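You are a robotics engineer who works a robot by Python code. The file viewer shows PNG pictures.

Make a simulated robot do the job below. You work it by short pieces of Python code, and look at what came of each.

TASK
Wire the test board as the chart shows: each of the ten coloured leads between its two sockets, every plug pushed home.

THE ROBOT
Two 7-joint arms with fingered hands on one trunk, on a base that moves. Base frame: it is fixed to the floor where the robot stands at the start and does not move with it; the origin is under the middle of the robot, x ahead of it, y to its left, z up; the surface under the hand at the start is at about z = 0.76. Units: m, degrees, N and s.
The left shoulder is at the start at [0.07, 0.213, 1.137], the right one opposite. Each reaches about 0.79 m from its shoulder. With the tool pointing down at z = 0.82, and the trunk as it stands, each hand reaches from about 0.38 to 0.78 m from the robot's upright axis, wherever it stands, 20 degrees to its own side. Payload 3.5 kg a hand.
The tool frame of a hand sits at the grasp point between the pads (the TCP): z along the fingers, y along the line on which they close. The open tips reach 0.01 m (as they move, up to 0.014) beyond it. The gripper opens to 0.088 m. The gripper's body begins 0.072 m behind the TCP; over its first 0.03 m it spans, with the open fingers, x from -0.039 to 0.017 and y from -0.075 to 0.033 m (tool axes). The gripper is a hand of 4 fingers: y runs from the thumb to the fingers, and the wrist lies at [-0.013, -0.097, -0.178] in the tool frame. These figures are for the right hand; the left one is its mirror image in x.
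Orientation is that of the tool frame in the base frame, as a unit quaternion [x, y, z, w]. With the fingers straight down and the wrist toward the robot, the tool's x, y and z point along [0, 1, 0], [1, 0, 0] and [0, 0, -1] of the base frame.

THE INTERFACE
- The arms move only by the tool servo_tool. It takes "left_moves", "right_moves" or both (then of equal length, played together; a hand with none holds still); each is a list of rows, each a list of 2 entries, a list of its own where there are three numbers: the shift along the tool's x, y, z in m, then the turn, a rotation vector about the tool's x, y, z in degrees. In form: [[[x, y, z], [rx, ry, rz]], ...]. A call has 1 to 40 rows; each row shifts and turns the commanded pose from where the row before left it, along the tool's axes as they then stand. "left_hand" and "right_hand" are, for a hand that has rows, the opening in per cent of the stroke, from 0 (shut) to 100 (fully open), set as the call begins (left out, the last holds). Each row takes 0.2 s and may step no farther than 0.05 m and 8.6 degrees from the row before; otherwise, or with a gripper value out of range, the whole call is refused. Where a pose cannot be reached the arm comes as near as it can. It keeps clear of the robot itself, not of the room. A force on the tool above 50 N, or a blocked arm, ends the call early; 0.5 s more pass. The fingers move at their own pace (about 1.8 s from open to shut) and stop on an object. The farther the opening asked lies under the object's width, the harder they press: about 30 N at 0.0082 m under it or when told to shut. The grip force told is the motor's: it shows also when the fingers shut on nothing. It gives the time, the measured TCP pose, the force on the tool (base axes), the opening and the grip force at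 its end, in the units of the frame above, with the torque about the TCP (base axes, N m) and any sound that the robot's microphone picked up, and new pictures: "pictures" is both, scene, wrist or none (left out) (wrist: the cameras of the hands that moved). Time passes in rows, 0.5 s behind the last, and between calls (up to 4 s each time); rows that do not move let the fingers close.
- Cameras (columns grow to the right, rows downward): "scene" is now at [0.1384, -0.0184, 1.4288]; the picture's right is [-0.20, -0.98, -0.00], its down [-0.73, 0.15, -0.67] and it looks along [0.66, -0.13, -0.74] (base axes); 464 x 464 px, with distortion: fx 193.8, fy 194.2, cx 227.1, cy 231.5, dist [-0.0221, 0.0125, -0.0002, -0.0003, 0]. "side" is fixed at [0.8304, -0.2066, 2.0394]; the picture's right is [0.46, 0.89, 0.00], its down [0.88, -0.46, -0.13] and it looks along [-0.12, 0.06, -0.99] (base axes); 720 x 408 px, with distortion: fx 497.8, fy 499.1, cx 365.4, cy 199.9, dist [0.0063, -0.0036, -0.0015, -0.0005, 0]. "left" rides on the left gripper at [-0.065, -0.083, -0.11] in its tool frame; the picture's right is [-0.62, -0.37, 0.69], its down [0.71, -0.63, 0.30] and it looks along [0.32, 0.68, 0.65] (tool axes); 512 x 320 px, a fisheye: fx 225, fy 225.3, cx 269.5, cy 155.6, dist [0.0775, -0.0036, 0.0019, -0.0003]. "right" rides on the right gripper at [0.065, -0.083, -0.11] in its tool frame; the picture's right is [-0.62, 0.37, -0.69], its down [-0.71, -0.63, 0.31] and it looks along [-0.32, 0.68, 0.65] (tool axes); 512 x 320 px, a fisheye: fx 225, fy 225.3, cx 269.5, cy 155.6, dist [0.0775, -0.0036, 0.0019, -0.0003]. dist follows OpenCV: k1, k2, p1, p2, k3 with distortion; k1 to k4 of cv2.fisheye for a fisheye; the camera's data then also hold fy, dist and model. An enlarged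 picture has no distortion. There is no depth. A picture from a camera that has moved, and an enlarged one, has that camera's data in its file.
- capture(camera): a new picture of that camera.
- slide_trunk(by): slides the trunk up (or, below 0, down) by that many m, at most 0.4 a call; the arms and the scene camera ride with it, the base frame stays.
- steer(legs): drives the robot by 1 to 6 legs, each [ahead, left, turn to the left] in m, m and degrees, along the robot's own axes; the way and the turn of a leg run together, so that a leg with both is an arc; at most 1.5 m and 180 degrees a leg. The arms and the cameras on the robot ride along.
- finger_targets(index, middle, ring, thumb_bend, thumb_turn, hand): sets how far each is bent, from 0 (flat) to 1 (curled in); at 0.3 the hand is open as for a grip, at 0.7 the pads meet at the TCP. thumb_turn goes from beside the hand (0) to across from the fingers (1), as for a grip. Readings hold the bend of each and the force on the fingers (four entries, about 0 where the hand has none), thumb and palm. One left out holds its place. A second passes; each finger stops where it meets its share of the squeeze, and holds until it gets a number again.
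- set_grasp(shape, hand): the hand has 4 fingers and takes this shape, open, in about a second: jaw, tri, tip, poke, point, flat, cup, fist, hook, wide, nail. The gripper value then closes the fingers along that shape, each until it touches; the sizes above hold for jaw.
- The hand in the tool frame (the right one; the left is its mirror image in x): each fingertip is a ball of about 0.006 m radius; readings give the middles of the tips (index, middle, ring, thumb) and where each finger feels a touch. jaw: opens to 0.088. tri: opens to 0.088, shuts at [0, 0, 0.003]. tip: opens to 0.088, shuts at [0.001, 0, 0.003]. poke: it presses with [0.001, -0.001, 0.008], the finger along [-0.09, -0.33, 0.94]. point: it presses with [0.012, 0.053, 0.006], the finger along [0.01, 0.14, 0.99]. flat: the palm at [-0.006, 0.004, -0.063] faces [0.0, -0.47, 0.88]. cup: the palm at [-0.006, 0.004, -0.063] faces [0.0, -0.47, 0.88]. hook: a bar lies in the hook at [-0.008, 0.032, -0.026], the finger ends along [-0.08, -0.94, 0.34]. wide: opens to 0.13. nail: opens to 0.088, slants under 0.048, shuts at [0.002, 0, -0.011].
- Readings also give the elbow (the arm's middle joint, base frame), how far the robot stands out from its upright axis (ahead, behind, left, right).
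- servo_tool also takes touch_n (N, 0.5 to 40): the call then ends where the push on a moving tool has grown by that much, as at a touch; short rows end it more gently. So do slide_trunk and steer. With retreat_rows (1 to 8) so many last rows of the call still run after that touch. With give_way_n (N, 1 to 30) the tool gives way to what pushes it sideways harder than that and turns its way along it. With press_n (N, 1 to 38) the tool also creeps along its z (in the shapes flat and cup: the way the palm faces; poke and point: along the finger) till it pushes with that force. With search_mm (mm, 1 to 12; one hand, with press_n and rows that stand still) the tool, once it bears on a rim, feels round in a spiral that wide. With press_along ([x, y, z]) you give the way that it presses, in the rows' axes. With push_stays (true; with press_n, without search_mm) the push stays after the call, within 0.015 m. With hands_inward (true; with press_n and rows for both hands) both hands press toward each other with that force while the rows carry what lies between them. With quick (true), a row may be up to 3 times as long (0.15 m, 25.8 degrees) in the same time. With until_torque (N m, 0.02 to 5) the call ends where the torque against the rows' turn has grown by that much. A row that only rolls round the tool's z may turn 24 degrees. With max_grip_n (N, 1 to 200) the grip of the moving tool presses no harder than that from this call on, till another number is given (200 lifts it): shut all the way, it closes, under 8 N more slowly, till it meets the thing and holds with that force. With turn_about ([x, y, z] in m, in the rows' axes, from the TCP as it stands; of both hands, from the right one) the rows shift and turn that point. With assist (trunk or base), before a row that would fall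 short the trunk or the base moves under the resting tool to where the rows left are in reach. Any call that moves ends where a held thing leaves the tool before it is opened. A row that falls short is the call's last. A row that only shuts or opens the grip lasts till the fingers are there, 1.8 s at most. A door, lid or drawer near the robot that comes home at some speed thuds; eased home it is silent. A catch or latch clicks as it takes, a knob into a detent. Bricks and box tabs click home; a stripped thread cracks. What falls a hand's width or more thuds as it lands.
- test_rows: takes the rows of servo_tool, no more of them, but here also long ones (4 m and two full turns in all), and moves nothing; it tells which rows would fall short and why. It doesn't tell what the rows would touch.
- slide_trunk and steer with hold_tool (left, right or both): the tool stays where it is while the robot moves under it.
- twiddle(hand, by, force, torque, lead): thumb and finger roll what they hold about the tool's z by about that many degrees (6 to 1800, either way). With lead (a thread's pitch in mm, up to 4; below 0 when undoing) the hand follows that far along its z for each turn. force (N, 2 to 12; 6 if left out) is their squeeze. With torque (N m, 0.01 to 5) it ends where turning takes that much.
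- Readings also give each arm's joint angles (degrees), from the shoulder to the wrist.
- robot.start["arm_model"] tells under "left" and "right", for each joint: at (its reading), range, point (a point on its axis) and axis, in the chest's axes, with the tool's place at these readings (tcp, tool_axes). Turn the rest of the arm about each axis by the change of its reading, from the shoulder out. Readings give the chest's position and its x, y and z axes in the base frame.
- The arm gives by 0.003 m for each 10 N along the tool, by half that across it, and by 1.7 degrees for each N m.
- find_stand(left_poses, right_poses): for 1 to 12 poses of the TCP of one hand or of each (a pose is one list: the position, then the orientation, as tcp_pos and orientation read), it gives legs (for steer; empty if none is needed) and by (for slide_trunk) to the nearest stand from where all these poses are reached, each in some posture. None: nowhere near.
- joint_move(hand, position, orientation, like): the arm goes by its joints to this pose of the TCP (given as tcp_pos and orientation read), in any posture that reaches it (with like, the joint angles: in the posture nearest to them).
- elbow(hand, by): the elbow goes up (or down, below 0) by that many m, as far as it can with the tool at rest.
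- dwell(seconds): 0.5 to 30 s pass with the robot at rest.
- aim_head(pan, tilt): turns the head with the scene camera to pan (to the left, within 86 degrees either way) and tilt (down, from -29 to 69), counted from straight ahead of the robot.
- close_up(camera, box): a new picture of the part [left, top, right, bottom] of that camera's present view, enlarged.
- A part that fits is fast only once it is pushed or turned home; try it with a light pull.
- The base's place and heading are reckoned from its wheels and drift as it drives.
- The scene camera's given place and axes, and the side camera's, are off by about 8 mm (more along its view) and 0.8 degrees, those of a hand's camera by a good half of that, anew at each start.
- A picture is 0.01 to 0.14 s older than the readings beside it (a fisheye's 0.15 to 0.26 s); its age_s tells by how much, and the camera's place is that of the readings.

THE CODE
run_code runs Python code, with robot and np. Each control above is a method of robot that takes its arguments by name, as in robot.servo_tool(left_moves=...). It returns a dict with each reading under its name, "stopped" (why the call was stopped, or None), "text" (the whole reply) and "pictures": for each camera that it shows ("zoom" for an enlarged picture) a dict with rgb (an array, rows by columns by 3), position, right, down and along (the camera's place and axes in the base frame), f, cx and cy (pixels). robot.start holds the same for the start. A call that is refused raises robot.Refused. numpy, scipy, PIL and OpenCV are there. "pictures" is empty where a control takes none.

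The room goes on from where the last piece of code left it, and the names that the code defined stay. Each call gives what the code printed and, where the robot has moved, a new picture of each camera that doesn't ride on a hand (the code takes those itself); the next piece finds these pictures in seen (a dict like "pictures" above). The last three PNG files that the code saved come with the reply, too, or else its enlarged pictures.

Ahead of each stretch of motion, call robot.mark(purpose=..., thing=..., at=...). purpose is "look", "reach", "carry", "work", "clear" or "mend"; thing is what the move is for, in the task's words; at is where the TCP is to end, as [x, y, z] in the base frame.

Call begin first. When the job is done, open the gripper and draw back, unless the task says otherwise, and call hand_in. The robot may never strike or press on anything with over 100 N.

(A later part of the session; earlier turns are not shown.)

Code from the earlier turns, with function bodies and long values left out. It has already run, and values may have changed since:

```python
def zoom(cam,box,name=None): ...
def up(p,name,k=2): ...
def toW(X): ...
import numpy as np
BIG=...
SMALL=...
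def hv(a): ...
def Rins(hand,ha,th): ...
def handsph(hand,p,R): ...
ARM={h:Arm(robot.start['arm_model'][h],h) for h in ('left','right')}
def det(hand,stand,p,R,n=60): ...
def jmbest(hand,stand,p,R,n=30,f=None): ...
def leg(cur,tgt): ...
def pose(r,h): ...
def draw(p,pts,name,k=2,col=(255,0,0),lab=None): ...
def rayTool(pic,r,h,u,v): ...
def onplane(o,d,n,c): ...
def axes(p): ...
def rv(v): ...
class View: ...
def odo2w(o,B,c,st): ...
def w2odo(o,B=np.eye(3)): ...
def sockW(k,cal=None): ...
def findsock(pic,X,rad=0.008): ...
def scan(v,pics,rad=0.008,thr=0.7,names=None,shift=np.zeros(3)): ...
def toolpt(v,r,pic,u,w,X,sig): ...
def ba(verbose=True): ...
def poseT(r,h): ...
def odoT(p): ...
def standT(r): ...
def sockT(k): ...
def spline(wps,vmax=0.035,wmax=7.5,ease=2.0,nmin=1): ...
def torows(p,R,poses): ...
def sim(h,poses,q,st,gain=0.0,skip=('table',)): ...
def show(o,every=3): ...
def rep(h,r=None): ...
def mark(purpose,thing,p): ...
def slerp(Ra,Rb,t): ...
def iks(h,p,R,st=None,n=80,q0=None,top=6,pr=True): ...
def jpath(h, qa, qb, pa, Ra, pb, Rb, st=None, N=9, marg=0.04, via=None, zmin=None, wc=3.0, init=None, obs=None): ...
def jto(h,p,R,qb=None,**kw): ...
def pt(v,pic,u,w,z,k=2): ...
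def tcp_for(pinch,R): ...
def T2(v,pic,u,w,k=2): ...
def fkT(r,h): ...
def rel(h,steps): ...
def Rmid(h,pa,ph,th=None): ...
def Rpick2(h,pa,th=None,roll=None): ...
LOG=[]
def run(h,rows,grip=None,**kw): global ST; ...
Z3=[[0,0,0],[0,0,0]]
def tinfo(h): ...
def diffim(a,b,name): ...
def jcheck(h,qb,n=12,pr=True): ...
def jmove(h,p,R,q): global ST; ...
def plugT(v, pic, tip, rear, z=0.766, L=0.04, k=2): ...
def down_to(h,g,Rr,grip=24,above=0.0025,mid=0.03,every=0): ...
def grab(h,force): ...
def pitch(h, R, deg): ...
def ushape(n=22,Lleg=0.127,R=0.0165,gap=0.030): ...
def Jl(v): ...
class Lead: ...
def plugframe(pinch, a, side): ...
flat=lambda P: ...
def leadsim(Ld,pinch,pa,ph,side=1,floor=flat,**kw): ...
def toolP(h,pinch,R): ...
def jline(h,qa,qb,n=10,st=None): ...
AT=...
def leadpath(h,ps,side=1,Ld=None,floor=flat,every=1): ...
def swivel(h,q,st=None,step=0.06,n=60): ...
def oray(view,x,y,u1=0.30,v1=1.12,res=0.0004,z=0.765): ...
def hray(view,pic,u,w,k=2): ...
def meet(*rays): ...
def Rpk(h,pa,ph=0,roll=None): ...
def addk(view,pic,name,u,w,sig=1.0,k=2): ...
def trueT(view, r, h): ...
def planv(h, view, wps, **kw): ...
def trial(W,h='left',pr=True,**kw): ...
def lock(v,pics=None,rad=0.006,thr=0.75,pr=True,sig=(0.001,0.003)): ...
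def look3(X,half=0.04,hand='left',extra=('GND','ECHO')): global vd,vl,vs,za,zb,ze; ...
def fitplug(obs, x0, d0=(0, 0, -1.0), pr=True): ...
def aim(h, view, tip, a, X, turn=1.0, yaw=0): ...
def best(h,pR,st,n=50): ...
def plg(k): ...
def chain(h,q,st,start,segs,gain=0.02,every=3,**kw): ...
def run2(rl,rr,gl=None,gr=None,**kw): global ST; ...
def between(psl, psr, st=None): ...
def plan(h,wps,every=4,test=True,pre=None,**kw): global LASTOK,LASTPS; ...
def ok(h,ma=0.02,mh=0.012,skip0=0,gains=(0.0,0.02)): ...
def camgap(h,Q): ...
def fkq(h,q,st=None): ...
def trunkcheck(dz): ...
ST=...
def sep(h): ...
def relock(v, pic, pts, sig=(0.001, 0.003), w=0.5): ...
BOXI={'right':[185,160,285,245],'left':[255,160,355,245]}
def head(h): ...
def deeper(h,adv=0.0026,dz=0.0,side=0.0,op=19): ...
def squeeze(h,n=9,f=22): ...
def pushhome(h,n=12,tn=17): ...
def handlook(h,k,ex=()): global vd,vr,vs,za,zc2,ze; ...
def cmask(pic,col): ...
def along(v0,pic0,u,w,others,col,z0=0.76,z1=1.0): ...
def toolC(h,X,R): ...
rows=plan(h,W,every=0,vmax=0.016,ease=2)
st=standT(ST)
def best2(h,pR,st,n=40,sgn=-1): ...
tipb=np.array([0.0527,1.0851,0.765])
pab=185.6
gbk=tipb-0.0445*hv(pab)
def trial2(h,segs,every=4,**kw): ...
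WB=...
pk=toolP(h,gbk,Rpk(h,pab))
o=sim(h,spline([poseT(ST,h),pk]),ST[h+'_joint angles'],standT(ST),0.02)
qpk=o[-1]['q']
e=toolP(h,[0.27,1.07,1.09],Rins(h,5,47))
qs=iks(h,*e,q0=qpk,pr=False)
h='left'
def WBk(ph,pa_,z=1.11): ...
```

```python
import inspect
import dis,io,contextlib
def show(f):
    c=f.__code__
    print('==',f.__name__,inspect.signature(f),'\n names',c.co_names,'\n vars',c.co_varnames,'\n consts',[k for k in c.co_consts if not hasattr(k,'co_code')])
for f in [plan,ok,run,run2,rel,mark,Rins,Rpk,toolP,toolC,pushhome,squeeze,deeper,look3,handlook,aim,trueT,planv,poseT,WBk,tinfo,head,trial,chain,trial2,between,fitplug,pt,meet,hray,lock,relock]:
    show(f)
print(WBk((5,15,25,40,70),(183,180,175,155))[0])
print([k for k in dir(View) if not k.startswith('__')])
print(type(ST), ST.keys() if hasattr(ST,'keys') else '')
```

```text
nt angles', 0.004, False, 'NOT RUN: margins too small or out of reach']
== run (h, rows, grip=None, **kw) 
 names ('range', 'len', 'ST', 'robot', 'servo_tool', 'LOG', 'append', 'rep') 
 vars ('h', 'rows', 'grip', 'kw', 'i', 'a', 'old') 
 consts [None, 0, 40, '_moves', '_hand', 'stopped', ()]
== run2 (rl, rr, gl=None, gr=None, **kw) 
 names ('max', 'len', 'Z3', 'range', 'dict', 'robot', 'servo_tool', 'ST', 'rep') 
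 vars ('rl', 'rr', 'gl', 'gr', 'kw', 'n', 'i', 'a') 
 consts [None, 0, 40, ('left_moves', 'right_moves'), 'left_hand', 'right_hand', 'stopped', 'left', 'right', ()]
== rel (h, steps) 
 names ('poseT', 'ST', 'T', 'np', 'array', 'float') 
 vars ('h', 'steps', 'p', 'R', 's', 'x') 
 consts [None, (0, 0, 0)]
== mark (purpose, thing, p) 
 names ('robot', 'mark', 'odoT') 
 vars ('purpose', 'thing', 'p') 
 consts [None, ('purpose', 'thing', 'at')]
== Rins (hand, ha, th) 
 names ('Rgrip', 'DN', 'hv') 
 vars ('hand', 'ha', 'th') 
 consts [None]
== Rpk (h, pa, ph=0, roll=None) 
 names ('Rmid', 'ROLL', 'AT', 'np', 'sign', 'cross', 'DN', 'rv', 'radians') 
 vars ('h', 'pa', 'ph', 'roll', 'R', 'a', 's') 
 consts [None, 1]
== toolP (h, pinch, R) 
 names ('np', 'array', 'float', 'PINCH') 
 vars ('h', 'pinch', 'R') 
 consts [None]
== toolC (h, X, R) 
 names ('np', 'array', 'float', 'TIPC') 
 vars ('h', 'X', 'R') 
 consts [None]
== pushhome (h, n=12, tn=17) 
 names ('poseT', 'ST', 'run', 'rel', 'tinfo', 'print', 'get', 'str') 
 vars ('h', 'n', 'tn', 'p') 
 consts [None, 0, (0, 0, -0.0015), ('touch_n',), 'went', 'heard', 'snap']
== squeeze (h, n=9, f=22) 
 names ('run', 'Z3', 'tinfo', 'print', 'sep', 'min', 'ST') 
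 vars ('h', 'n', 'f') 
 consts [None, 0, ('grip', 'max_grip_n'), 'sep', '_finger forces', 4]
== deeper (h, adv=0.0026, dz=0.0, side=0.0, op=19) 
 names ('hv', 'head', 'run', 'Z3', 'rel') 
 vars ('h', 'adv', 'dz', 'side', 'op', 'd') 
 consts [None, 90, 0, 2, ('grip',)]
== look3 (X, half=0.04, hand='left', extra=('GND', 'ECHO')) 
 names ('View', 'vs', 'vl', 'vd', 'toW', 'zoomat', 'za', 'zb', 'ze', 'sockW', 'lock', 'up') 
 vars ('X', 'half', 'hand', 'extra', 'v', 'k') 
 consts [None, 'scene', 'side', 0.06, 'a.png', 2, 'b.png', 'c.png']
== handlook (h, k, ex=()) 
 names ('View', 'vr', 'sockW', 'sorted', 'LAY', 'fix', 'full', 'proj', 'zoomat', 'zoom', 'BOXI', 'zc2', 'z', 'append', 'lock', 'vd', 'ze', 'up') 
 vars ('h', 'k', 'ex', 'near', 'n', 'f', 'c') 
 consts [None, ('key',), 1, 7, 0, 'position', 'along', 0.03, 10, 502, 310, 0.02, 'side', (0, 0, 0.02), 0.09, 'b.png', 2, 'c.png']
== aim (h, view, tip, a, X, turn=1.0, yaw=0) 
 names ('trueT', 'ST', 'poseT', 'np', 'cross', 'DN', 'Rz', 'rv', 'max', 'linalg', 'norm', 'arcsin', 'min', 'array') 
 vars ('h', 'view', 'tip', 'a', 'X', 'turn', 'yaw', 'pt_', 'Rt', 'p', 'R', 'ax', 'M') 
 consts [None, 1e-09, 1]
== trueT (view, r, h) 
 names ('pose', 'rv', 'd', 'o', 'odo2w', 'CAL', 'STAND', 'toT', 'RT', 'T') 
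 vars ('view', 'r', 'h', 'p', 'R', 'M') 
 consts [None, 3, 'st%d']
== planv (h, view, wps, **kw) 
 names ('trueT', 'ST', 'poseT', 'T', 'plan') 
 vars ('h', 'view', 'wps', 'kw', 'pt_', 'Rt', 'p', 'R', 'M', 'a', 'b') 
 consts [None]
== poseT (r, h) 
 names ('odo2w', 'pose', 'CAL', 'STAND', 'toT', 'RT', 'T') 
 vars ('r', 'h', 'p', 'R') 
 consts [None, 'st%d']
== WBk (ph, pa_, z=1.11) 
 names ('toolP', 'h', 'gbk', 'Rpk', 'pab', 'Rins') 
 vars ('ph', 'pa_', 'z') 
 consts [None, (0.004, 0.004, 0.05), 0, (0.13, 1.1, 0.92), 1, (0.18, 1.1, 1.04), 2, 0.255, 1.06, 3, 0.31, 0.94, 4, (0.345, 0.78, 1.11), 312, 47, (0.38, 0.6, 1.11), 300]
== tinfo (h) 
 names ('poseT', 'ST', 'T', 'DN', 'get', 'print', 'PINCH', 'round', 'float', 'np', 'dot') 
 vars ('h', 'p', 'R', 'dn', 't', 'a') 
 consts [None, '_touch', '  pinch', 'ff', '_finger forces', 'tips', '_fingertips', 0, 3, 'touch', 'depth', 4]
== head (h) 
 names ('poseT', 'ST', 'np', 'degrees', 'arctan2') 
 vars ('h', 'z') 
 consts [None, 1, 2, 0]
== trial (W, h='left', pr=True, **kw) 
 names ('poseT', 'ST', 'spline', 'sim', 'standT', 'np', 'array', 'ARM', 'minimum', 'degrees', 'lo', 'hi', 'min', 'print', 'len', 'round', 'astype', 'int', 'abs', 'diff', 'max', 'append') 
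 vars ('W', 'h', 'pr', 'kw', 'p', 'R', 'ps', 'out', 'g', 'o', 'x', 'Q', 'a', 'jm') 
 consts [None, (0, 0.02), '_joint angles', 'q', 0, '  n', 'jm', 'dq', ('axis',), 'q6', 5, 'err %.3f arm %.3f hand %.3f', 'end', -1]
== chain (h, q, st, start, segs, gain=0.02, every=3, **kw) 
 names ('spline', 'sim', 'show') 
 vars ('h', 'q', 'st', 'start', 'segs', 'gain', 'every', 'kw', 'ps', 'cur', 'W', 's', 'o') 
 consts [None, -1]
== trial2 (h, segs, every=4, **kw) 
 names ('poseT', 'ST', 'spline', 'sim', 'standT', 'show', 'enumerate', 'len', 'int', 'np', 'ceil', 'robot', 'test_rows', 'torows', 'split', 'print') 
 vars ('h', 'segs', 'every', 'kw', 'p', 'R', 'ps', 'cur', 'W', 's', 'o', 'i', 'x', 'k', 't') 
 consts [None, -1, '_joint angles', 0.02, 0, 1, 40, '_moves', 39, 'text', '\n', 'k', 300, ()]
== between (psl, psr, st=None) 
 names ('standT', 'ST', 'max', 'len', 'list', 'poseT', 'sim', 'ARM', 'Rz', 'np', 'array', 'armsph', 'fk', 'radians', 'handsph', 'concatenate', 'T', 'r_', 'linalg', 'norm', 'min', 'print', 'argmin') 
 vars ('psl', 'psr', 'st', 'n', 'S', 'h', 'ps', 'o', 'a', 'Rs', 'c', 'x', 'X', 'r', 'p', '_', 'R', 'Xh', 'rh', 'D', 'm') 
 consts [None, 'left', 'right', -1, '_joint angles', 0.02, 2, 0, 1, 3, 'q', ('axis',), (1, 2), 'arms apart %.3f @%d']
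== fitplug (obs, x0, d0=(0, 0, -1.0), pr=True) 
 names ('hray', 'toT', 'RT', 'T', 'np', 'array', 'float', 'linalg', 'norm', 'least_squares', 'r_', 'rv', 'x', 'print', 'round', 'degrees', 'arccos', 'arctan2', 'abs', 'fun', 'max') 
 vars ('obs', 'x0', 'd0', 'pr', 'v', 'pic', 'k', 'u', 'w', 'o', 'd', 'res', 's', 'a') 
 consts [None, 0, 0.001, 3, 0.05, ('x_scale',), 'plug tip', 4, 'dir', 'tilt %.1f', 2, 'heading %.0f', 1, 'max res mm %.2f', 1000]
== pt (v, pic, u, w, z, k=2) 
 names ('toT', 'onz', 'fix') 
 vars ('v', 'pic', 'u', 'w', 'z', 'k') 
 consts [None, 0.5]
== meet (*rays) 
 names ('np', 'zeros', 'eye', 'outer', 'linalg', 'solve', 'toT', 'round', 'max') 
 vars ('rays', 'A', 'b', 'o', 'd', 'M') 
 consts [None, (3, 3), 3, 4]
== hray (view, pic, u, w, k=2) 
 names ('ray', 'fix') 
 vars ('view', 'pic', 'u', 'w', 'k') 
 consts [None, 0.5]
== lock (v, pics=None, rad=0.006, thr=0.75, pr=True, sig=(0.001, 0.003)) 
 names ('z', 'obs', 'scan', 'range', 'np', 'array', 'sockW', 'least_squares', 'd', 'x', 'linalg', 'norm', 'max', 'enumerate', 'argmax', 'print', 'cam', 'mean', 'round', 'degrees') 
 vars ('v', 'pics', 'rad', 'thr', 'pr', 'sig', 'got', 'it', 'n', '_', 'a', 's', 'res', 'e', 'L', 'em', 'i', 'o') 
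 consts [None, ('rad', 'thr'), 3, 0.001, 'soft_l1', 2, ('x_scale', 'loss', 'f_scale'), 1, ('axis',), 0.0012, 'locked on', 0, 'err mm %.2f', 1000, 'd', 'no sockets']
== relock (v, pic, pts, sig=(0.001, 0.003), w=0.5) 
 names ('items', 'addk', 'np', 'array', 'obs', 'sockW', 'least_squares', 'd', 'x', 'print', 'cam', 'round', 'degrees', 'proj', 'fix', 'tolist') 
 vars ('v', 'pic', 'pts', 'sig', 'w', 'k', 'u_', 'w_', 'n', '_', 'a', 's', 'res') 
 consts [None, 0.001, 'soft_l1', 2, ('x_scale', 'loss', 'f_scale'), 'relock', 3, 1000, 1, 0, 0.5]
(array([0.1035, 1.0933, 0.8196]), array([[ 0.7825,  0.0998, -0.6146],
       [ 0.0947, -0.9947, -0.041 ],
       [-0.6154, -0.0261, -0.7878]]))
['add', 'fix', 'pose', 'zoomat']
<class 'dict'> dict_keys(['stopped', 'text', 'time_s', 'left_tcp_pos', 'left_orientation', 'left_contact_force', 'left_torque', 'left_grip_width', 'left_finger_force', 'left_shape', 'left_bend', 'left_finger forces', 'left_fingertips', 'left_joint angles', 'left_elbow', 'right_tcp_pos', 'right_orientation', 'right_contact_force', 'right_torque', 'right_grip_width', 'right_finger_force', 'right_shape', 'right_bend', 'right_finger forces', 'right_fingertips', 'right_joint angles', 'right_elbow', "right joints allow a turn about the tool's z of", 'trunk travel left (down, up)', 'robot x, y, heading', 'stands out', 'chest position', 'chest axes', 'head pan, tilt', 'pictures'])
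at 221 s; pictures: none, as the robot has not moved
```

```python
print(len(LOG)); 
e=LOG[0]; print(type(e), [type(x) for x in e] if isinstance(e,(list,tuple)) else list(e.keys())[:10])
for i,e in enumerate(LOG[-70:]):
    try:
        r=e if isinstance(e,dict) else [x for x in e if isinstance(x,dict) and 'time_s' in x][0]
        s=''
        for h in ('left','right'):
            p,R=poseT(r,h); s+=' %s %s w%.4f f%.1f'%(h[0],np.round(p,4),r[h+'_grip_width'],r[h+'_finger_force'])
        print(i,round(r['time_s'],1),s,str(r['stopped'])[:20])
    except Exception as ex: print(i,ex); break
```

```text
63
<class 'tuple'> [<class 'str'>, <class 'dict'>, <class 'list'>, <class 'dict'>]
0 28.7  l [0.1475 0.8769 0.8264] w0.0801 f0.1 r [0.3923 0.2384 1.1697] w0.0876 f0.0 None
1 33.6  l [0.1655 0.8922 0.7778] w0.0200 f0.0 r [0.3924 0.2381 1.1695] w0.0876 f0.1 None
2 35.5  l [0.1662 0.8928 0.7704] w0.0204 f0.1 r [0.3925 0.2381 1.1694] w0.0876 f0.0 stopped in row 7 (le
3 37.6  l [0.1646 0.8925 0.7701] w0.0132 f1.3 r [0.3925 0.238  1.1693] w0.0876 f0.0 None
4 39.1  l [0.1649 0.893  0.7698] w0.0116 f5.7 r [0.3924 0.238  1.1693] w0.0876 f0.0 None
5 40.2  l [0.1638 0.8926 0.7834] w0.0079 f3.0 r [0.3925 0.238  1.1695] w0.0876 f0.1 None
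6 46.8  l [0.164  0.8925 0.7832] w0.0074 f2.7 r [0.3924 0.2381 1.1694] w0.0876 f0.0 None
7 59.4  l [0.1723 0.8909 0.8448] w0.0002 f7.4 r [0.3928 0.2391 1.17  ] w0.0876 f0.2 None
8 62.4  l [0.1884 0.8909 0.7721] w0.0212 f0.1 r [0.3927 0.239  1.1701] w0.0876 f0.1 None
9 64.1  l [0.1851 0.8889 0.7707] w0.0141 f4.7 r [0.3927 0.2386 1.17  ] w0.0876 f0.0 None
10 65.1  l [0.1854 0.8893 0.7714] w0.0113 f10.0 r [0.3926 0.2388 1.1701] w0.0876 f0.0 None
11 67.2  l [0.187  0.8897 0.7689] w0.0165 f0.0 r [0.3926 0.2387 1.1701] w0.0876 f0.0 None
12 68.3  l [0.1869 0.8895 0.7685] w0.0155 f0.1 r [0.3928 0.2387 1.17  ] w0.0876 f0.1 None
13 69.4  l [0.186  0.8884 0.7686] w0.0139 f10.1 r [0.3927 0.2386 1.1701] w0.0876 f0.0 None
14 74.3  l [0.1817 0.8936 0.8433] w0.0144 f4.3 r [0.3928 0.2392 1.1701] w0.0876 f0.1 None
15 75.6  l [0.1817 0.8935 0.8433] w0.0081 f7.6 r [0.3928 0.2392 1.1701] w0.0876 f0.2 None
16 78.7  l [0.1875 0.9014 0.8914] w0.0069 f14.2 r [0.3931 0.2378 1.1681] w0.0876 f0.0 None
17 81.3  l [0.1844 0.899  0.9047] w0.0063 f10.3 r [0.3914 0.2391 1.1711] w0.0876 f0.1 stopped in row 4 (le
18 89.4  l [0.1558 0.8697 0.8418] w0.0188 f0.0 r [0.3934 0.2384 1.1702] w0.0876 f0.0 None
19 91.2  l [0.1619 0.868  0.776 ] w0.0188 f0.1 r [0.3931 0.2385 1.1703] w0.0876 f0.0 None
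20 92.5  l [0.1631 0.8685 0.7745] w0.0188 f0.0 r [0.3931 0.2385 1.1703] w0.0876 f0.1 None
21 94.0  l [0.163  0.8687 0.7697] w0.0190 f0.1 r [0.393  0.2382 1.1702] w0.0876 f0.0 stopped in row 5 (le
22 95.3  l [0.1623 0.8681 0.7711] w0.0124 f4.5 r [0.3931 0.2385 1.1703] w0.0876 f0.0 None
23 96.2  l [0.1613 0.8689 0.7797] w0.0109 f4.1 r [0.3931 0.2385 1.1703] w0.0876 f0.0 None
24 101.0  l [0.1614 0.8689 0.7795] w0.0087 f10.3 r [0.3931 0.2385 1.1703] w0.0876 f0.0 None
25 103.7  l [0.1831 0.8989 0.8665] w0.0088 f10.1 r [0.393  0.2384 1.1703] w0.0876 f0.0 None
26 108.9  l [0.1958 0.8792 1.0743] w0.0088 f9.9 r [0.3934 0.2381 1.1701] w0.0876 f0.1 None
27 117.7  l [0.3454 0.6112 1.0617] w0.0066 f5.3 r [0.3931 0.2381 1.1702] w0.0876 f0.1 None
28 121.9  l [0.3373 0.6085 1.0361] w0.0066 f5.5 r [0.3932 0.2382 1.1702] w0.0876 f0.1 None
29 123.4  l [0.3352 0.6134 1.0524] w0.0052 f6.1 r [0.3931 0.2383 1.1702] w0.0876 f0.1 None
30 124.8  l [0.3358 0.6149 1.0541] w0.0071 f5.3 r [0.3932 0.2382 1.1702] w0.0876 f0.0 None
31 125.8  l [0.3339 0.6224 1.0535] w0.0072 f5.5 r [0.3931 0.2383 1.1702] w0.0876 f0.1 None
32 128.5  l [0.3369 0.6145 1.0385] w0.0072 f5.7 r [0.3932 0.2382 1.1702] w0.0876 f0.0 None
33 131.0  l [0.3611 0.605  0.932 ] w0.0073 f6.1 r [0.393  0.2382 1.1703] w0.0876 f0.0 None
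34 133.5  l [0.3816 0.5903 0.8367] w0.0073 f5.5 r [0.3931 0.2378 1.1701] w0.0876 f0.0 None
35 137.9  l [0.3815 0.5925 0.8131] w0.0051 f7.8 r [0.3931 0.2384 1.1703] w0.0876 f0.2 stopped in row 15 (l
36 141.9  l [0.385  0.5849 0.8257] w0.0202 f0.0 r [0.3932 0.2378 1.1701] w0.0876 f0.0 None
37 144.2  l [0.3852 0.5851 0.826 ] w0.0055 f8.5 r [0.3937 0.2392 1.1699] w0.0876 f0.1 None
38 146.9  l [0.3838 0.5879 0.8188] w0.0069 f18.1 r [0.3939 0.2394 1.1699] w0.0876 f0.0 stopped in row 11 (l
39 165.0  l [0.0754 1.0865 0.8475] w0.0196 f0.0 r [0.3165 0.557  0.8832] w0.0218 f0.0 None
40 166.7  l [0.0752 1.0866 0.8456] w0.0196 f0.1 r [0.3203 0.5584 0.8074] w0.0218 f0.1 None
41 168.2  l [0.0752 1.0867 0.8455] w0.0196 f0.1 r [0.3201 0.5575 0.8052] w0.0217 f0.1 stopped in row 5 (ri
42 169.8  l [0.0754 1.0869 0.8453] w0.0196 f0.0 r [0.3215 0.56   0.8052] w0.0126 f4.8 None
43 170.8  l [0.0752 1.0866 0.8455] w0.0196 f0.1 r [0.3211 0.5564 0.8132] w0.0144 f2.9 None
44 172.1  l [0.0753 1.0867 0.8455] w0.0196 f0.1 r [0.3213 0.5566 0.8132] w0.0111 f5.0 None
45 177.0  l [0.0754 1.0869 0.8454] w0.0196 f0.2 r [0.3219 0.6294 0.9069] w0.0101 f5.3 None
46 179.3  l [0.0754 1.087  0.8452] w0.0196 f0.0 r [0.3086 0.7738 0.8879] w0.0102 f5.4 None
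47 182.2  l [0.0753 1.0867 0.8455] w0.0196 f0.1 r [0.3289 0.5691 0.8377] w0.0102 f5.6 None
48 184.1  l [0.0753 1.0867 0.8454] w0.0196 f0.1 r [0.3309 0.5675 0.8277] w0.0101 f7.4 stopped in row 7 (ri
49 185.3  l [0.0753 1.0867 0.8454] w0.0196 f0.1 r [0.3265 0.5672 0.8323] w0.0097 f5.7 None
50 186.8  l [0.0752 1.0867 0.8455] w0.0196 f0.1 r [0.3282 0.5692 0.825 ] w0.0096 f9.4 None
51 188.8  l [0.0753 1.0867 0.8454] w0.0196 f0.0 r [0.3284 0.571  0.8219] w0.0175 f0.0 None
52 191.4  l [0.0752 1.0867 0.8454] w0.0196 f0.0 r [0.3276 0.5726 0.8241] w0.0085 f9.5 None
53 194.1  l [0.0748 1.0863 0.846 ] w0.0196 f0.1 r [0.3256 0.568  0.8145] w0.0059 f22.0 stopped in row 11 (r
54 196.8  l [0.0751 1.0869 0.8454] w0.0196 f0.0 r [0.3301 0.5744 0.8218] w0.0195 f0.1 None
55 199.9  l [0.0757 1.0871 0.8449] w0.0196 f0.1 r [0.3311 0.5777 0.8219] w0.0040 f22.1 None
56 203.1  l [0.0755 1.0865 0.8453] w0.0196 f0.1 r [0.3287 0.5734 0.8377] w0.0132 f0.0 None
57 204.1  l [0.0755 1.0865 0.8453] w0.0196 f0.1 r [0.326  0.5711 0.8363] w0.0067 f8.8 None
58 207.3  l [0.0774 1.0866 0.8461] w0.0196 f0.1 r [0.3267 0.5698 0.8184] w0.0051 f1.9 None
59 210.8  l [0.0771 1.0865 0.8464] w0.0196 f0.0 r [0.3265 0.4312 0.9198] w0.0140 f0.0 None
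60 213.0  l [0.0771 1.0865 0.8464] w0.0196 f0.0 r [0.3813 0.5017 0.8247] w0.0140 f0.1 None
61 214.5  l [0.0771 1.0866 0.8464] w0.0196 f0.0 r [0.3815 0.5017 0.825 ] w0.0001 f4.1 None
62 217.7  l [0.0775 1.0864 0.8464] w0.0196 f0.1 r [0.3579 0.6724 0.8692] w0.0001 f4.4 None
at 221 s; pictures: none, as the robot has not moved
```

```python
for i in (20,21,22,23,24,41,42,43,44,54,55,57,58):
    h_,a_,b_,c_=LOG[i]
    rr=b_; 
    k=[x for x in (a_,c_) if 'time_s' not in x]
    r=[x for x in (a_,c_) if 'time_s' in x]
    p,R=poseT(r[0],h_)
    print(i,h_,[ {kk:vv for kk,vv in x.items() if 'moves' not in kk} for x in k],len(r),len(rr),[np.round(R@np.array(x[0]),4).tolist() for x in rr[:2]])
print(ST['left_fingertips'],ST['right_fingertips'])
```

```text
20 left [] 2 6 [[-0.0, -0.0, -0.0015], [-0.0, -0.0, -0.0015]]
21 left [] 2 4 [[0.0, -0.0, 0.0014], [0.0, 0.0, 0.0]]
22 left [] 2 2 [[0.0, 0.0, 0.003], [-0.0, 0.0, 0.005]]
23 left [] 2 8 [[0.0, 0.0, 0.0], [0.0, 0.0, 0.0]]
24 left [] 2 11 [[0.0001, 0.0008, 0.0035], [0.0005, 0.0025, 0.0103]]
41 right [] 2 5 [[-0.0, 0.0, -0.001], [0.0, 0.0, 0.0]]
42 right [] 2 3 [[0.0003, 0.0, 0.002], [0.0005, 0.0, 0.003]]
43 right [] 2 6 [[0.0, 0.0, 0.0], [0.0, 0.0, 0.0]]
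44 right [] 2 23 [[0.0001, 0.0001, 0.002], [0.0004, 0.0004, 0.0059]]
54 right [] 2 11 [[-0.0007, -0.0003, 0.0], [0.0, 0.0, 0.0]]
55 right [] 2 5 [[0.0, 0.0, 0.0], [0.0, 0.0, 0.0]]
57 right [] 2 13 [[-0.0, 0.0, -0.0015], [-0.0, 0.0, -0.0015]]
58 right [] 2 11 [[0.0, 0.0, 0.0], [-0.0025, -0.0042, 0.0027]]
[[0.0008, 0.0156, 0.0031], [0.0069, -0.0027, -0.0399], [0.0217, -0.0057, -0.0466], [0.0003, -0.0168, 0.0029]] [[0.0005, 0.0152, 0.0045], [-0.0069, -0.0038, -0.0401], [-0.0207, -0.0063, -0.0462], [0.0007, -0.0153, 0.0023]]
at 221 s; pictures: none, as the robot has not moved
```

```python
h='left'
Rb=Rpk(h,pab); pk=toolC(h,gbk,Rb); print(pk, poseT(ST,h)[0])
rows=plan(h,[(pk+np.array([0,0,0.025]),Rb),(pk+np.array([0,0,0.005]),Rb)],vmax=0.02)
if ok(h,0.02,-0.01):
    mark('reach','black lead plug',pk)
    run(h,rows,grip=18)
    vs_,vl,vd,za,zb,ze=(None,)*6
    vl=View('left'); zb=zoom('left',BOXI['left']); up(zb,'b.png',2); up(vl.full,'a.png',2)
    tinfo(h)
```

```text
(array([0.0991, 1.0893, 0.768 ]), array([[ 0.7261,  0.0975, -0.6806],
       [ 0.0891, -0.9949, -0.0475],
       [-0.6818, -0.0262, -0.7311]])) [0.0772 1.0867 0.8463]
Traceback (most recent call last):
  File "code159", line 3, in <module>
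    rows=plan(h,[(pk+np.array([0,0,0.025]),Rb),(pk+np.array([0,0,0.005]),Rb)],vmax=0.02)
                  ~~^~~~~~~~~~~~~~~~~~~~~~
ValueError: setting an array element with a sequence. The requested array has an inhomogeneous shape after 2 dimensions. The detected shape was (2, 3) + inhomogeneous part.
at 221 s; pictures: none, as the robot has not moved
```

```python
h='left'
UP=np.array([0,0,1.0])
Rb=Rpk(h,pab)
rows=plan(h,[toolC(h,gbk+0.025*UP,Rb),toolC(h,gbk+0.005*UP,Rb)],vmax=0.02)
if ok(h,0.02,-0.01):
    mark('reach','black lead plug',toolC(h,gbk,Rb)[0])
    run(h,rows,grip=18)
    vl=View('left'); zb=zoom('left',BOXI['left']); up(zb,'b.png',2); up(vl.full,'a.png',2)
    tinfo(h)
```

```text
gain 0.0 arm 0.079 motors @5 hand 0.007 motors @5 maxerr 0.000 end q [  59   60   21   28  -19  -99 -114]
Traceback (most recent call last):
  File "code160", line 4, in <module>
    rows=plan(h,[toolC(h,gbk+0.025*UP,Rb),toolC(h,gbk+0.005*UP,Rb)],vmax=0.02)
TypeError: show() takes 1 positional argument but 2 were given
at 221 s; pictures: none, as the robot has not moved
```

```python
def show(o,every=4,*a,**k):
    if every and every<50:
        for i in list(range(0,len(o),every))+[len(o)-1]:
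            x=o[i]; print('  ',i,np.round(x['p'],3),'q',np.round(x['q']).astype(int),'e %.3f arm %.3f %s hand %.3f %s self %.2f'%(x['e'],x['cl'],x['w'],x['ch'],x['wh'],x['cs']))
rows=plan(h,[toolC(h,gbk+0.025*UP,Rb),toolC(h,gbk+0.005*UP,Rb)],vmax=0.02,every=1)
print(ST['left_joint angles'], ARM['left']['lo'] if isinstance(ARM['left'],dict) else (np.degrees(ARM['left'].lo),np.degrees(ARM['left'].hi)))
print(SMALL.keys(), BIG.keys())
```

```text
gain 0.0 arm 0.079 motors @5 hand 0.007 motors @5 maxerr 0.000 end q [  59   60   21   28  -19  -99 -114]
   0 [0.08  1.087 0.842] q [ 91  65 -13  49 -47 -94 -91] e 0.000 arm 0.144 wheels hand 0.034 chassis self 0.18
   1 [0.088 1.088 0.83 ] q [ 87  64  -8  47 -39 -95 -98] e 0.000 arm 0.134 motors hand 0.024 chassis self 0.18
   2 [0.096 1.089 0.812] q [  79   63    1   42  -29  -96 -105] e 0.000 arm 0.117 motors hand 0.013 chassis self 0.18
   3 [0.099 1.089 0.793] q [  71   62    9   37  -21  -96 -112] e 0.000 arm 0.098 motors hand 0.009 chassis self 0.17
   4 [0.099 1.089 0.778] q [  64   60   15   33  -15  -98 -118] e 0.000 arm 0.083 motors hand 0.009 motors self 0.17
   5 [0.099 1.089 0.773] q [  62   59   17   31  -12  -98 -120] e 0.000 arm 0.079 motors hand 0.007 motors self 0.17
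   5 [0.099 1.089 0.773] q [  62   59   17   31  -12  -98 -120] e 0.000 arm 0.079 motors hand 0.007 motors self 0.17
gain 0.02 arm 0.079 motors @5 hand 0.007 motors @5 maxerr 0.000 end q [  62   59   17   31  -12  -98 -120]
6 rows: every row is in reach
[93.4, 66.0, -16.3, 50.3, -55.1, -93.5, -85.3] (array([ -66.,  -23., -147.,    2.,  -84., -115., -172.]), array([170., 147., 147., 144.,  84., 115., 172.]))
dict_keys(['table', 'board', 'partsN', 'partsF', 'chassis', 'motors', 'wheels', 'batt', 'bits']) dict_keys(['chart', 'gus', 'rover', 'wallR', 'wallB', 'plugs'])
at 221 s; pictures: scene, side
```

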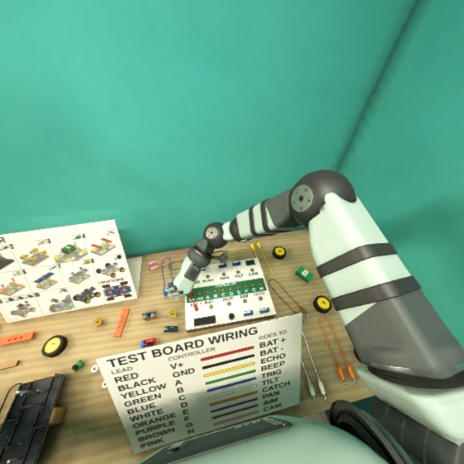

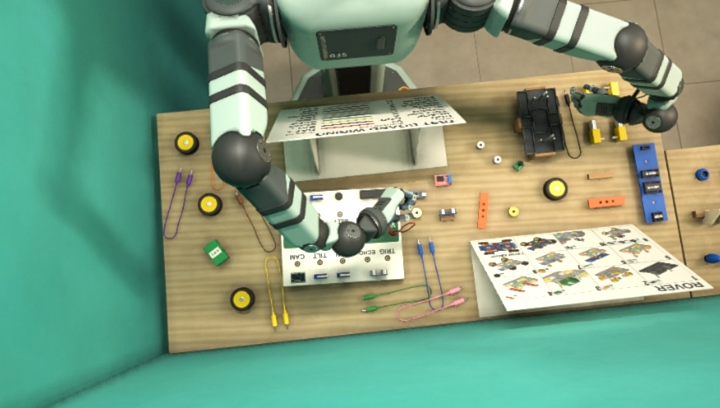

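```python
if ok(h,0.02,0.004):
    mark('reach','black lead plug',toolC(h,gbk,Rb)[0])
    run(h,rows,grip=18)
    vl=View('left'); zb=zoom('left',BOXI['left']); up(zb,'b.png',2); up(vl.full,'a.png',2)
    tinfo(h)
```

```text
left stop: None T [0.0975 1.0894 0.7724] F [ 0.984  -0.0406  0.8   ] w 0.0177 grip 0.1 q [  63   61   16   33  -24  -97 -110] el [0.11 1.   1.09] zc 1.1809
    {"left joints allow a turn about the tool's z of": [10.0, -270.0]}
  pinch [0.0947 1.0895 0.7695] ff [0.0, 0.1, 0.0, 0.0, 0.1, 0.1] tips [-0.0014, 0.0131, 0.0029] [-0.0005, -0.0139, 0.0016] touch None depth None
at 222 s; pictures: scene, side, b.png, a.png
```

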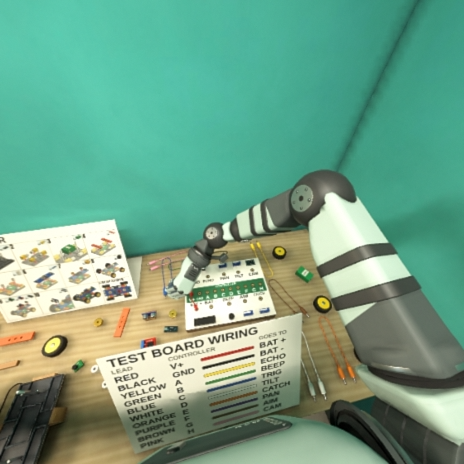

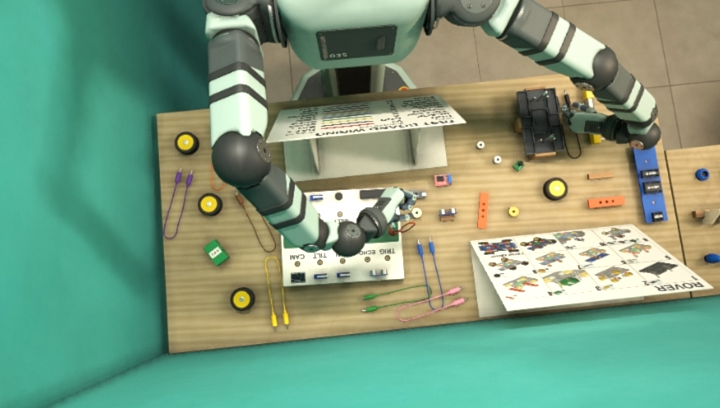

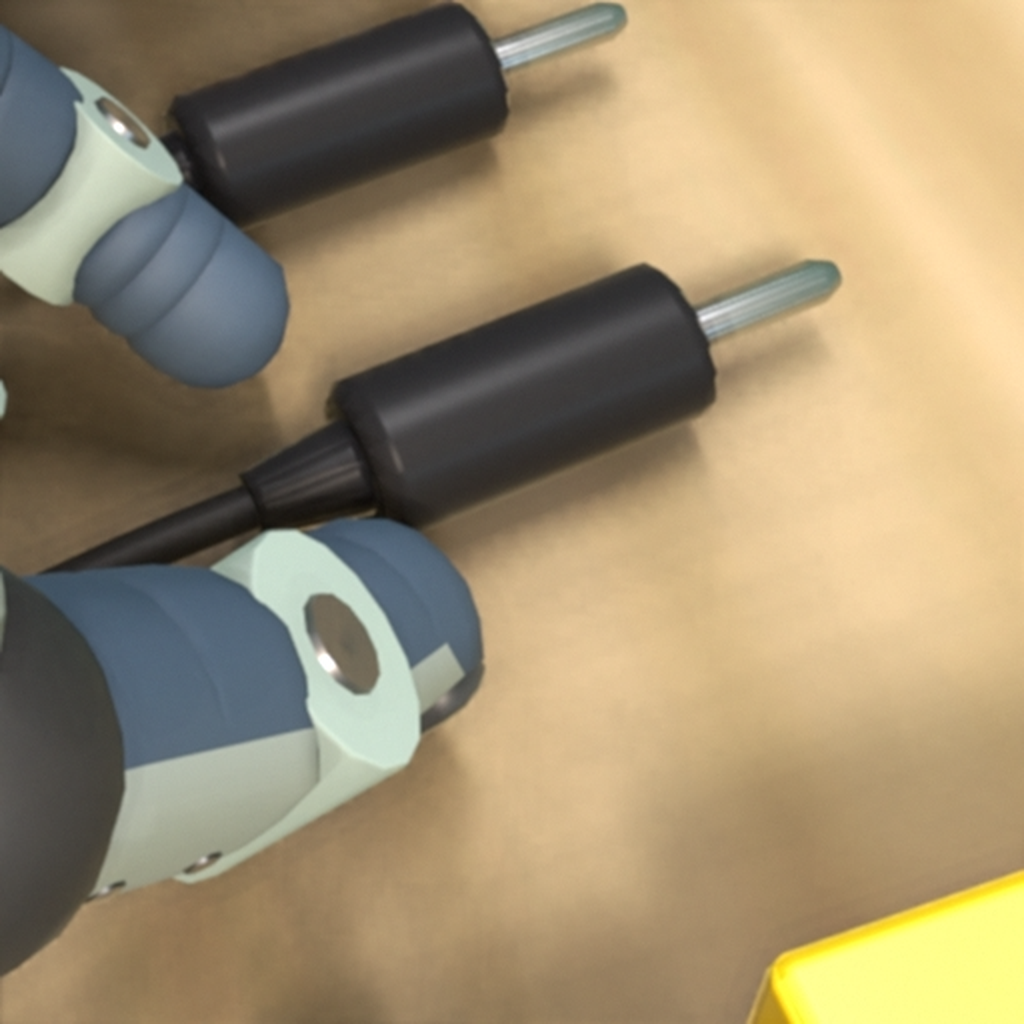

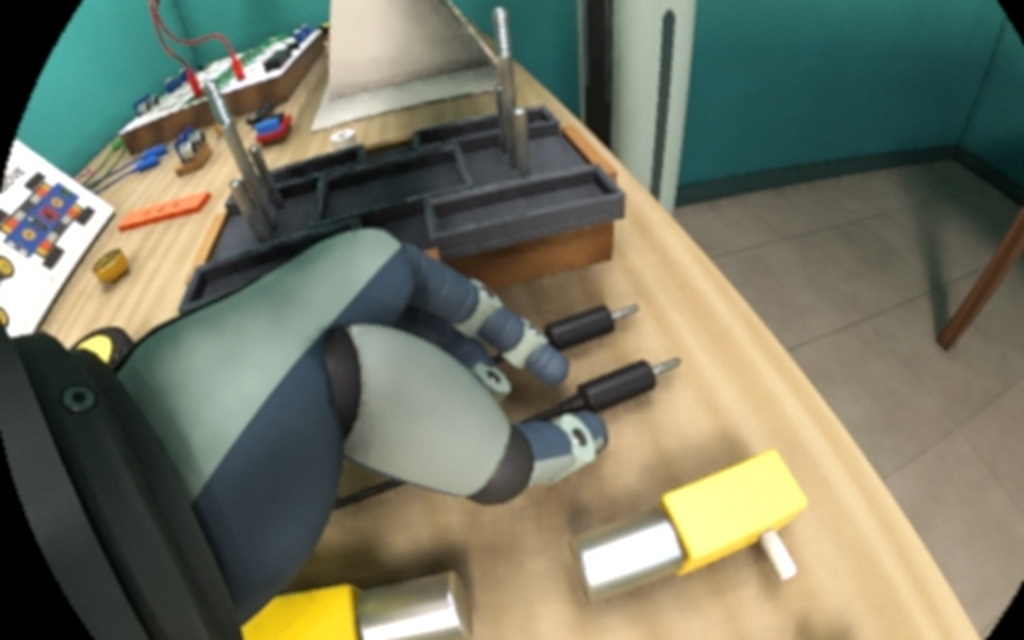

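```python
print([np.round(e[3]['left_contact_force'],1).tolist() for e in LOG[-14:]])
print(ST['left_torque'], ST.get('left_touch'))
vd=View('side'); ze=vd.zoomat(toW(np.array([0.12,1.1,0.79])),0.11); up(ze,'c.png',2)
```

```text
[[0.0, 0.5, 0.4], [-0.8, 0.8, -0.6], [-0.3, -0.1, -0.9], [-0.1, 0.3, 0.6], [0.9, -0.6, -0.6], [-0.3, 0.7, -0.5], [0.4, 0.6, -0.4], [-0.5, 1.2, 0.9], [-1.1, 0.1, -0.5], [-0.9, -0.4, -0.2], [-0.5, 0.0, 0.5], [-0.1, 0.7, 0.7], [0.2, -0.6, 0.0], [0.9, -0.4, 0.8]]
[0.01, -0.02, 0.03] None
at 222 s; pictures: c.png
```

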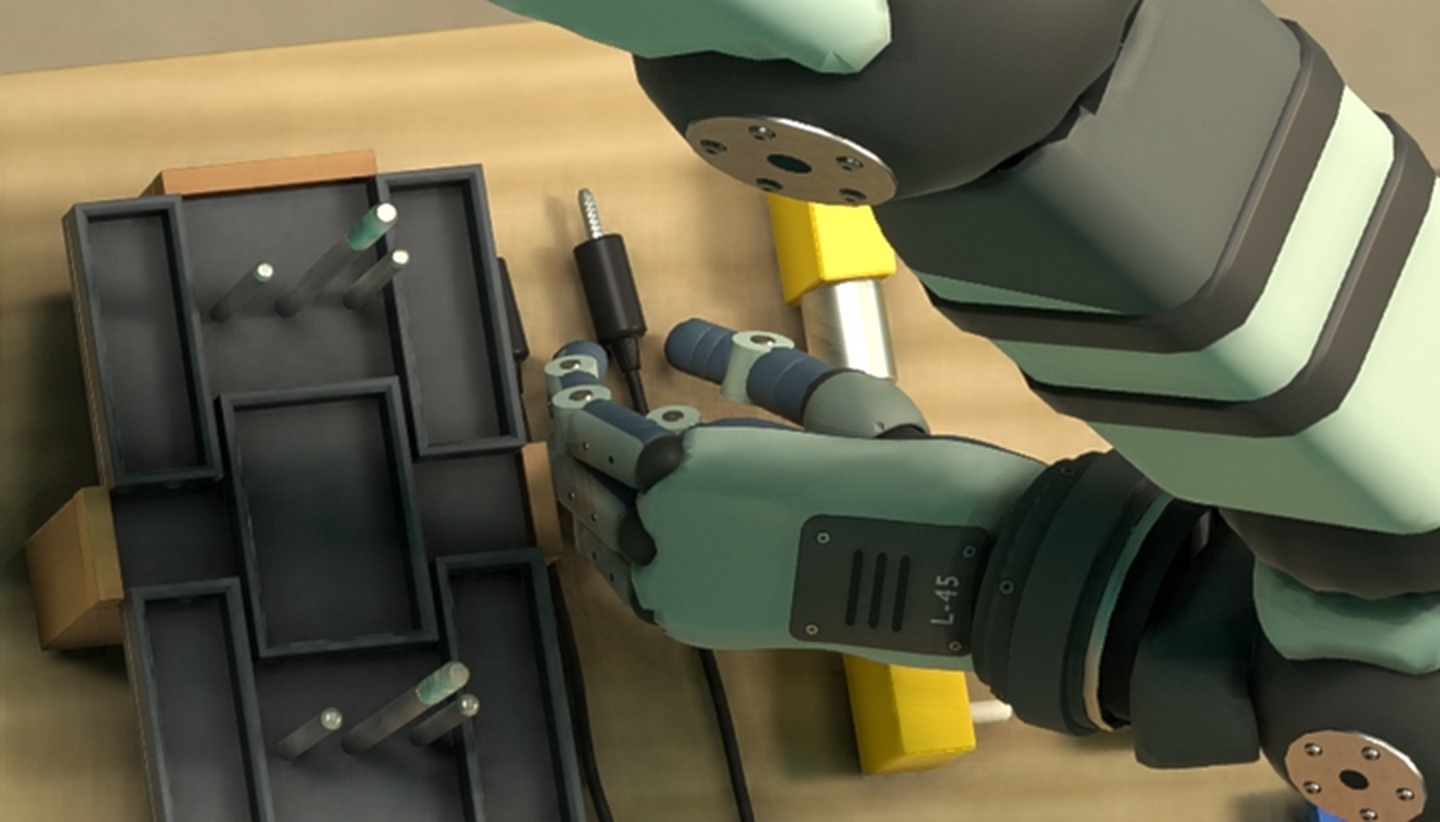

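```python
mark('reach','black lead plug',toolC(h,gbk,Rb)[0])
run(h,rel(h,[(0.0005,0,-0.0015)]*2+[(0,0,-0.0015)]*5),touch_n=2.5); tinfo(h)
print(ST['stopped'])
```

```text
left stop: stopped in row 4 (left hand): the force on the tool changed by as much as was asked; the commanded pose now lies on the row's line, as far along as the tool got T [0.0986 1.0881 0.769 ] F [-0.6858  0.3738 -0.8   ] w 0.0134 grip 5.0 q [  62   60   18   32  -23  -97 -110] el [0.1  1.   1.08] zc 1.1808
    {"left joints allow a turn about the tool's z of": [10.0, -270.0], 'stopped in row 4 (left hand)': "the force on the tool changed by as much as was asked; the commanded pose now lies on the row's line, as far along as the tool got"}
  pinch [0.0959 1.0882 0.7661] ff [0.3, 0.0, 0.0, 0.0, 0.3, 0.0] tips [-0.001, 0.0079, 0.0022] [-0.0004, -0.0078, 0.0006] touch None depth None
stopped in row 4 (left hand): the force on the tool changed by as much as was asked; the commanded pose now lies on the row's line, as far along as the tool got
at 224 s; pictures: scene, side
```

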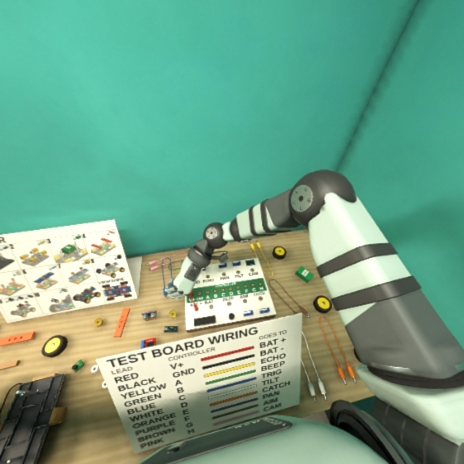

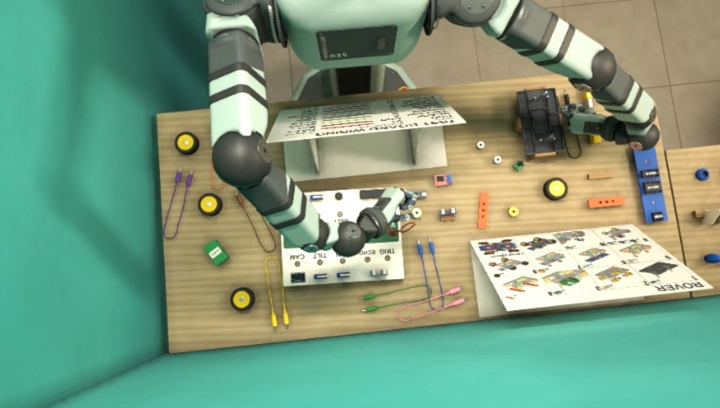

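```python
vl=View('left'); zb=zoom('left',BOXI['left']); up(zb,'b.png',2)
print(ST['text'][:1500])
```

```text
time_s: 223.5
left_tcp_pos: [0.71, 0.4631, 0.769]
left_orientation: [0.921, -0.127, -0.363, -0.065]
left_contact_force: [-0.5, 0.6, -0.8]
left_torque: [-0.03, 0.01, -0.01]
left_grip_width: 0.0134
left_finger_force: 5.0
left_shape: tip
left_bend: [0.7, 0.95, 0.98, 0.65, 1.0]
left_finger forces: [0.3, 0.0, 0.0, 0.0, 0.3, 0.0]
left_fingertips: [[-0.001, 0.0079, 0.0022], [0.007, -0.0038, -0.0433], [0.0213, -0.0057, -0.0502], [-0.0004, -0.0078, 0.0006]]
left_joint angles: [61.6, 60.4, 17.5, 31.9, -22.6, -97.1, -110.5]
left_elbow: [0.6858, 0.3778, 1.0837]
right_tcp_pos: [0.7681, -0.0571, 0.9394]
right_orientation: [-0.407, 0.821, 0.177, 0.359]
right_contact_force: [0.8, 0.2, 0.1]
right_torque: [-0.02, 0.0, -0.04]
right_grip_width: 0.0175
right_finger_force: 0.1
right_shape: tip
right_bend: [0.61, 0.93, 0.95, 0.62, 1.0]
right_finger forces: [0.0, 0.0, 0.0, 0.0, 0.1, 0.0]
right_fingertips: [[0.0005, 0.0152, 0.0045], [-0.0069, -0.0038, -0.0401], [-0.0207, -0.0063, -0.0462], [0.0007, -0.0153, 0.0023]]
right_joint angles: [112.3, 0.1, 22.3, 86.2, -44.5, -39.2, -143.1]
right_elbow: [0.5896, -0.3042, 1.265]
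left joints allow a turn about the tool's z of: [10.0, -270.0]
trunk travel left (down, up): [-0.744, 0.096]
robot x, y, heading: [0.338, 0.0109, -21.7]
stands out: [0.546, 0.265, 0.721, 0.269]
chest position: [0.3405, 0.0155, 1.1808]
chest axes: [[0.9288, -0.3705, -0.003], [0.3705, 0.9288, -0.0022], [0.0036, 0.001, 1.0]]
head pan, tilt: [-11.6, 47.8]
stopped in row 4 (left hand): the
at 224 s; pictures: b.png
```

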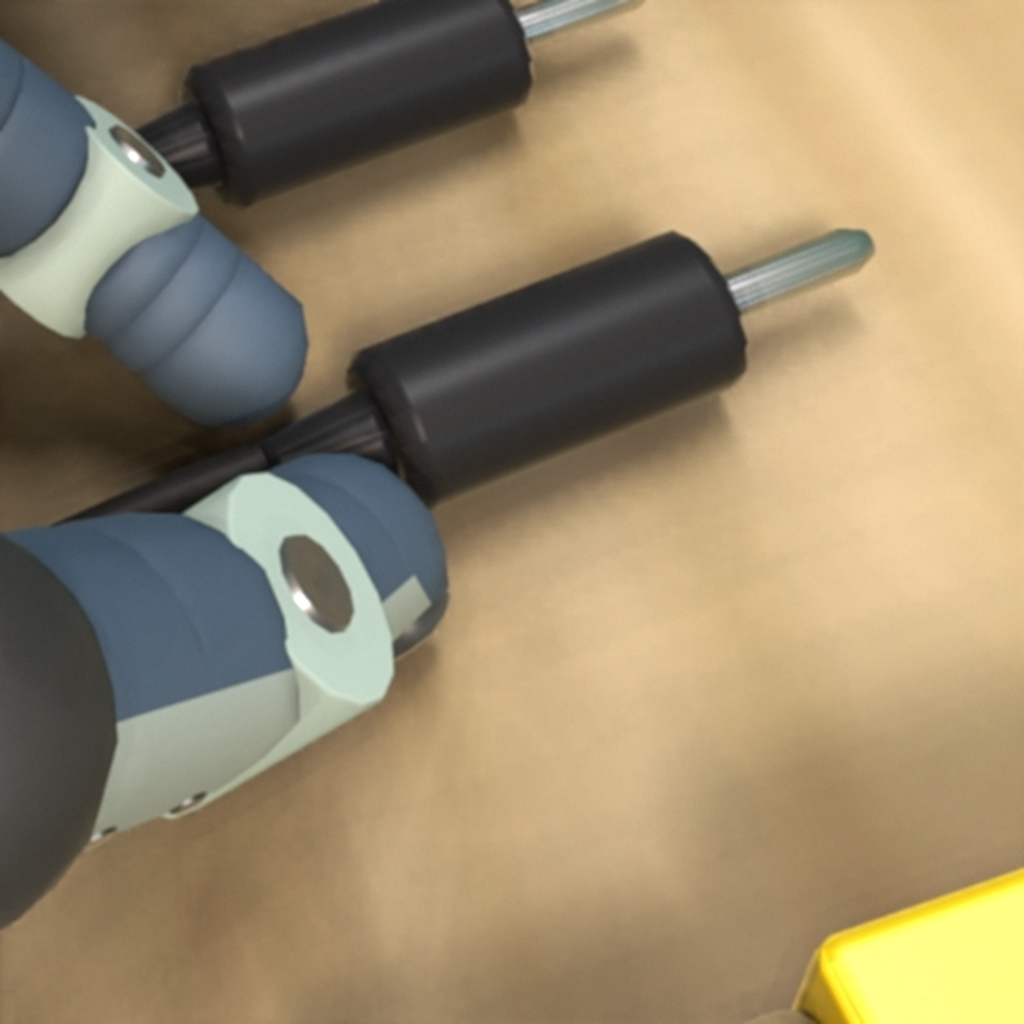

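```python
mark('reach','black lead plug',poseT(ST,h)[0])
run(h,[Z3]*5,grip=4,max_grip_n=8); tinfo(h)
mark('carry','black lead plug',poseT(ST,h)[0]+0.01*UP)
run(h,rel(h,[(0,0,0.002),(0,0,0.003),(0,0,0.005)])); tinfo(h)
vl=View('left'); zb=zoom('left',BOXI['left']); up(zb,'b.png',2)
```

```text
left stop: None T [0.0986 1.0881 0.7693] F [-0.2983 -0.3332  0.5   ] w 0.0094 grip 3.4 q [  62   60   18   32  -23  -97 -110] el [0.1  1.   1.08] zc 1.1809
    {'left_mean force': [0.33, -0.1, 0.25], 'left_touch': [[0.0007, 0.0036, 0.0033], None, None, [0.0004, -0.0016, 0.0036]], 'right_mean force': [0.08, 0.17, 0.18], "left joints allow a turn about the tool's z of": [10.0, -270.0]}
  pinch [0.0959 1.0882 0.7664] ff [0.8, 0.0, 0.1, 0.0, 0.8, 0.1] tips [-0.001, 0.0079, 0.0022] [-0.001, -0.0073, 0.0014] touch [[0.0007, 0.0036, 0.0033], None, None, [0.0004, -0.0016, 0.0036]] depth [0.003, None, None, 0.0029]
left stop: stopped in row 3 (left hand): the held thing left the tool; the commanded pose is now the measured one T [0.0982 1.0888 0.7769] F [-0.2383  0.8736  0.4   ] w 0.0075 grip 4.9 q [  64   61   15   34  -25  -97 -109] el [0.11 1.   1.09] zc 1.1809
    {"left joints allow a turn about the tool's z of": [20.0, -280.0], 'stopped in row 3 (left hand)': 'the held thing left the tool; the commanded pose is now the measured one'}
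  pinch [0.0955 1.0889 0.774 ] ff [0.0, 0.0, 0.0, 0.0, 0.0, 0.1] tips [-0.0001, 0.005, 0.002] [-0.0002, -0.0053, 0.0013] touch None depth None
at 226 s; pictures: scene, side, b.png
```

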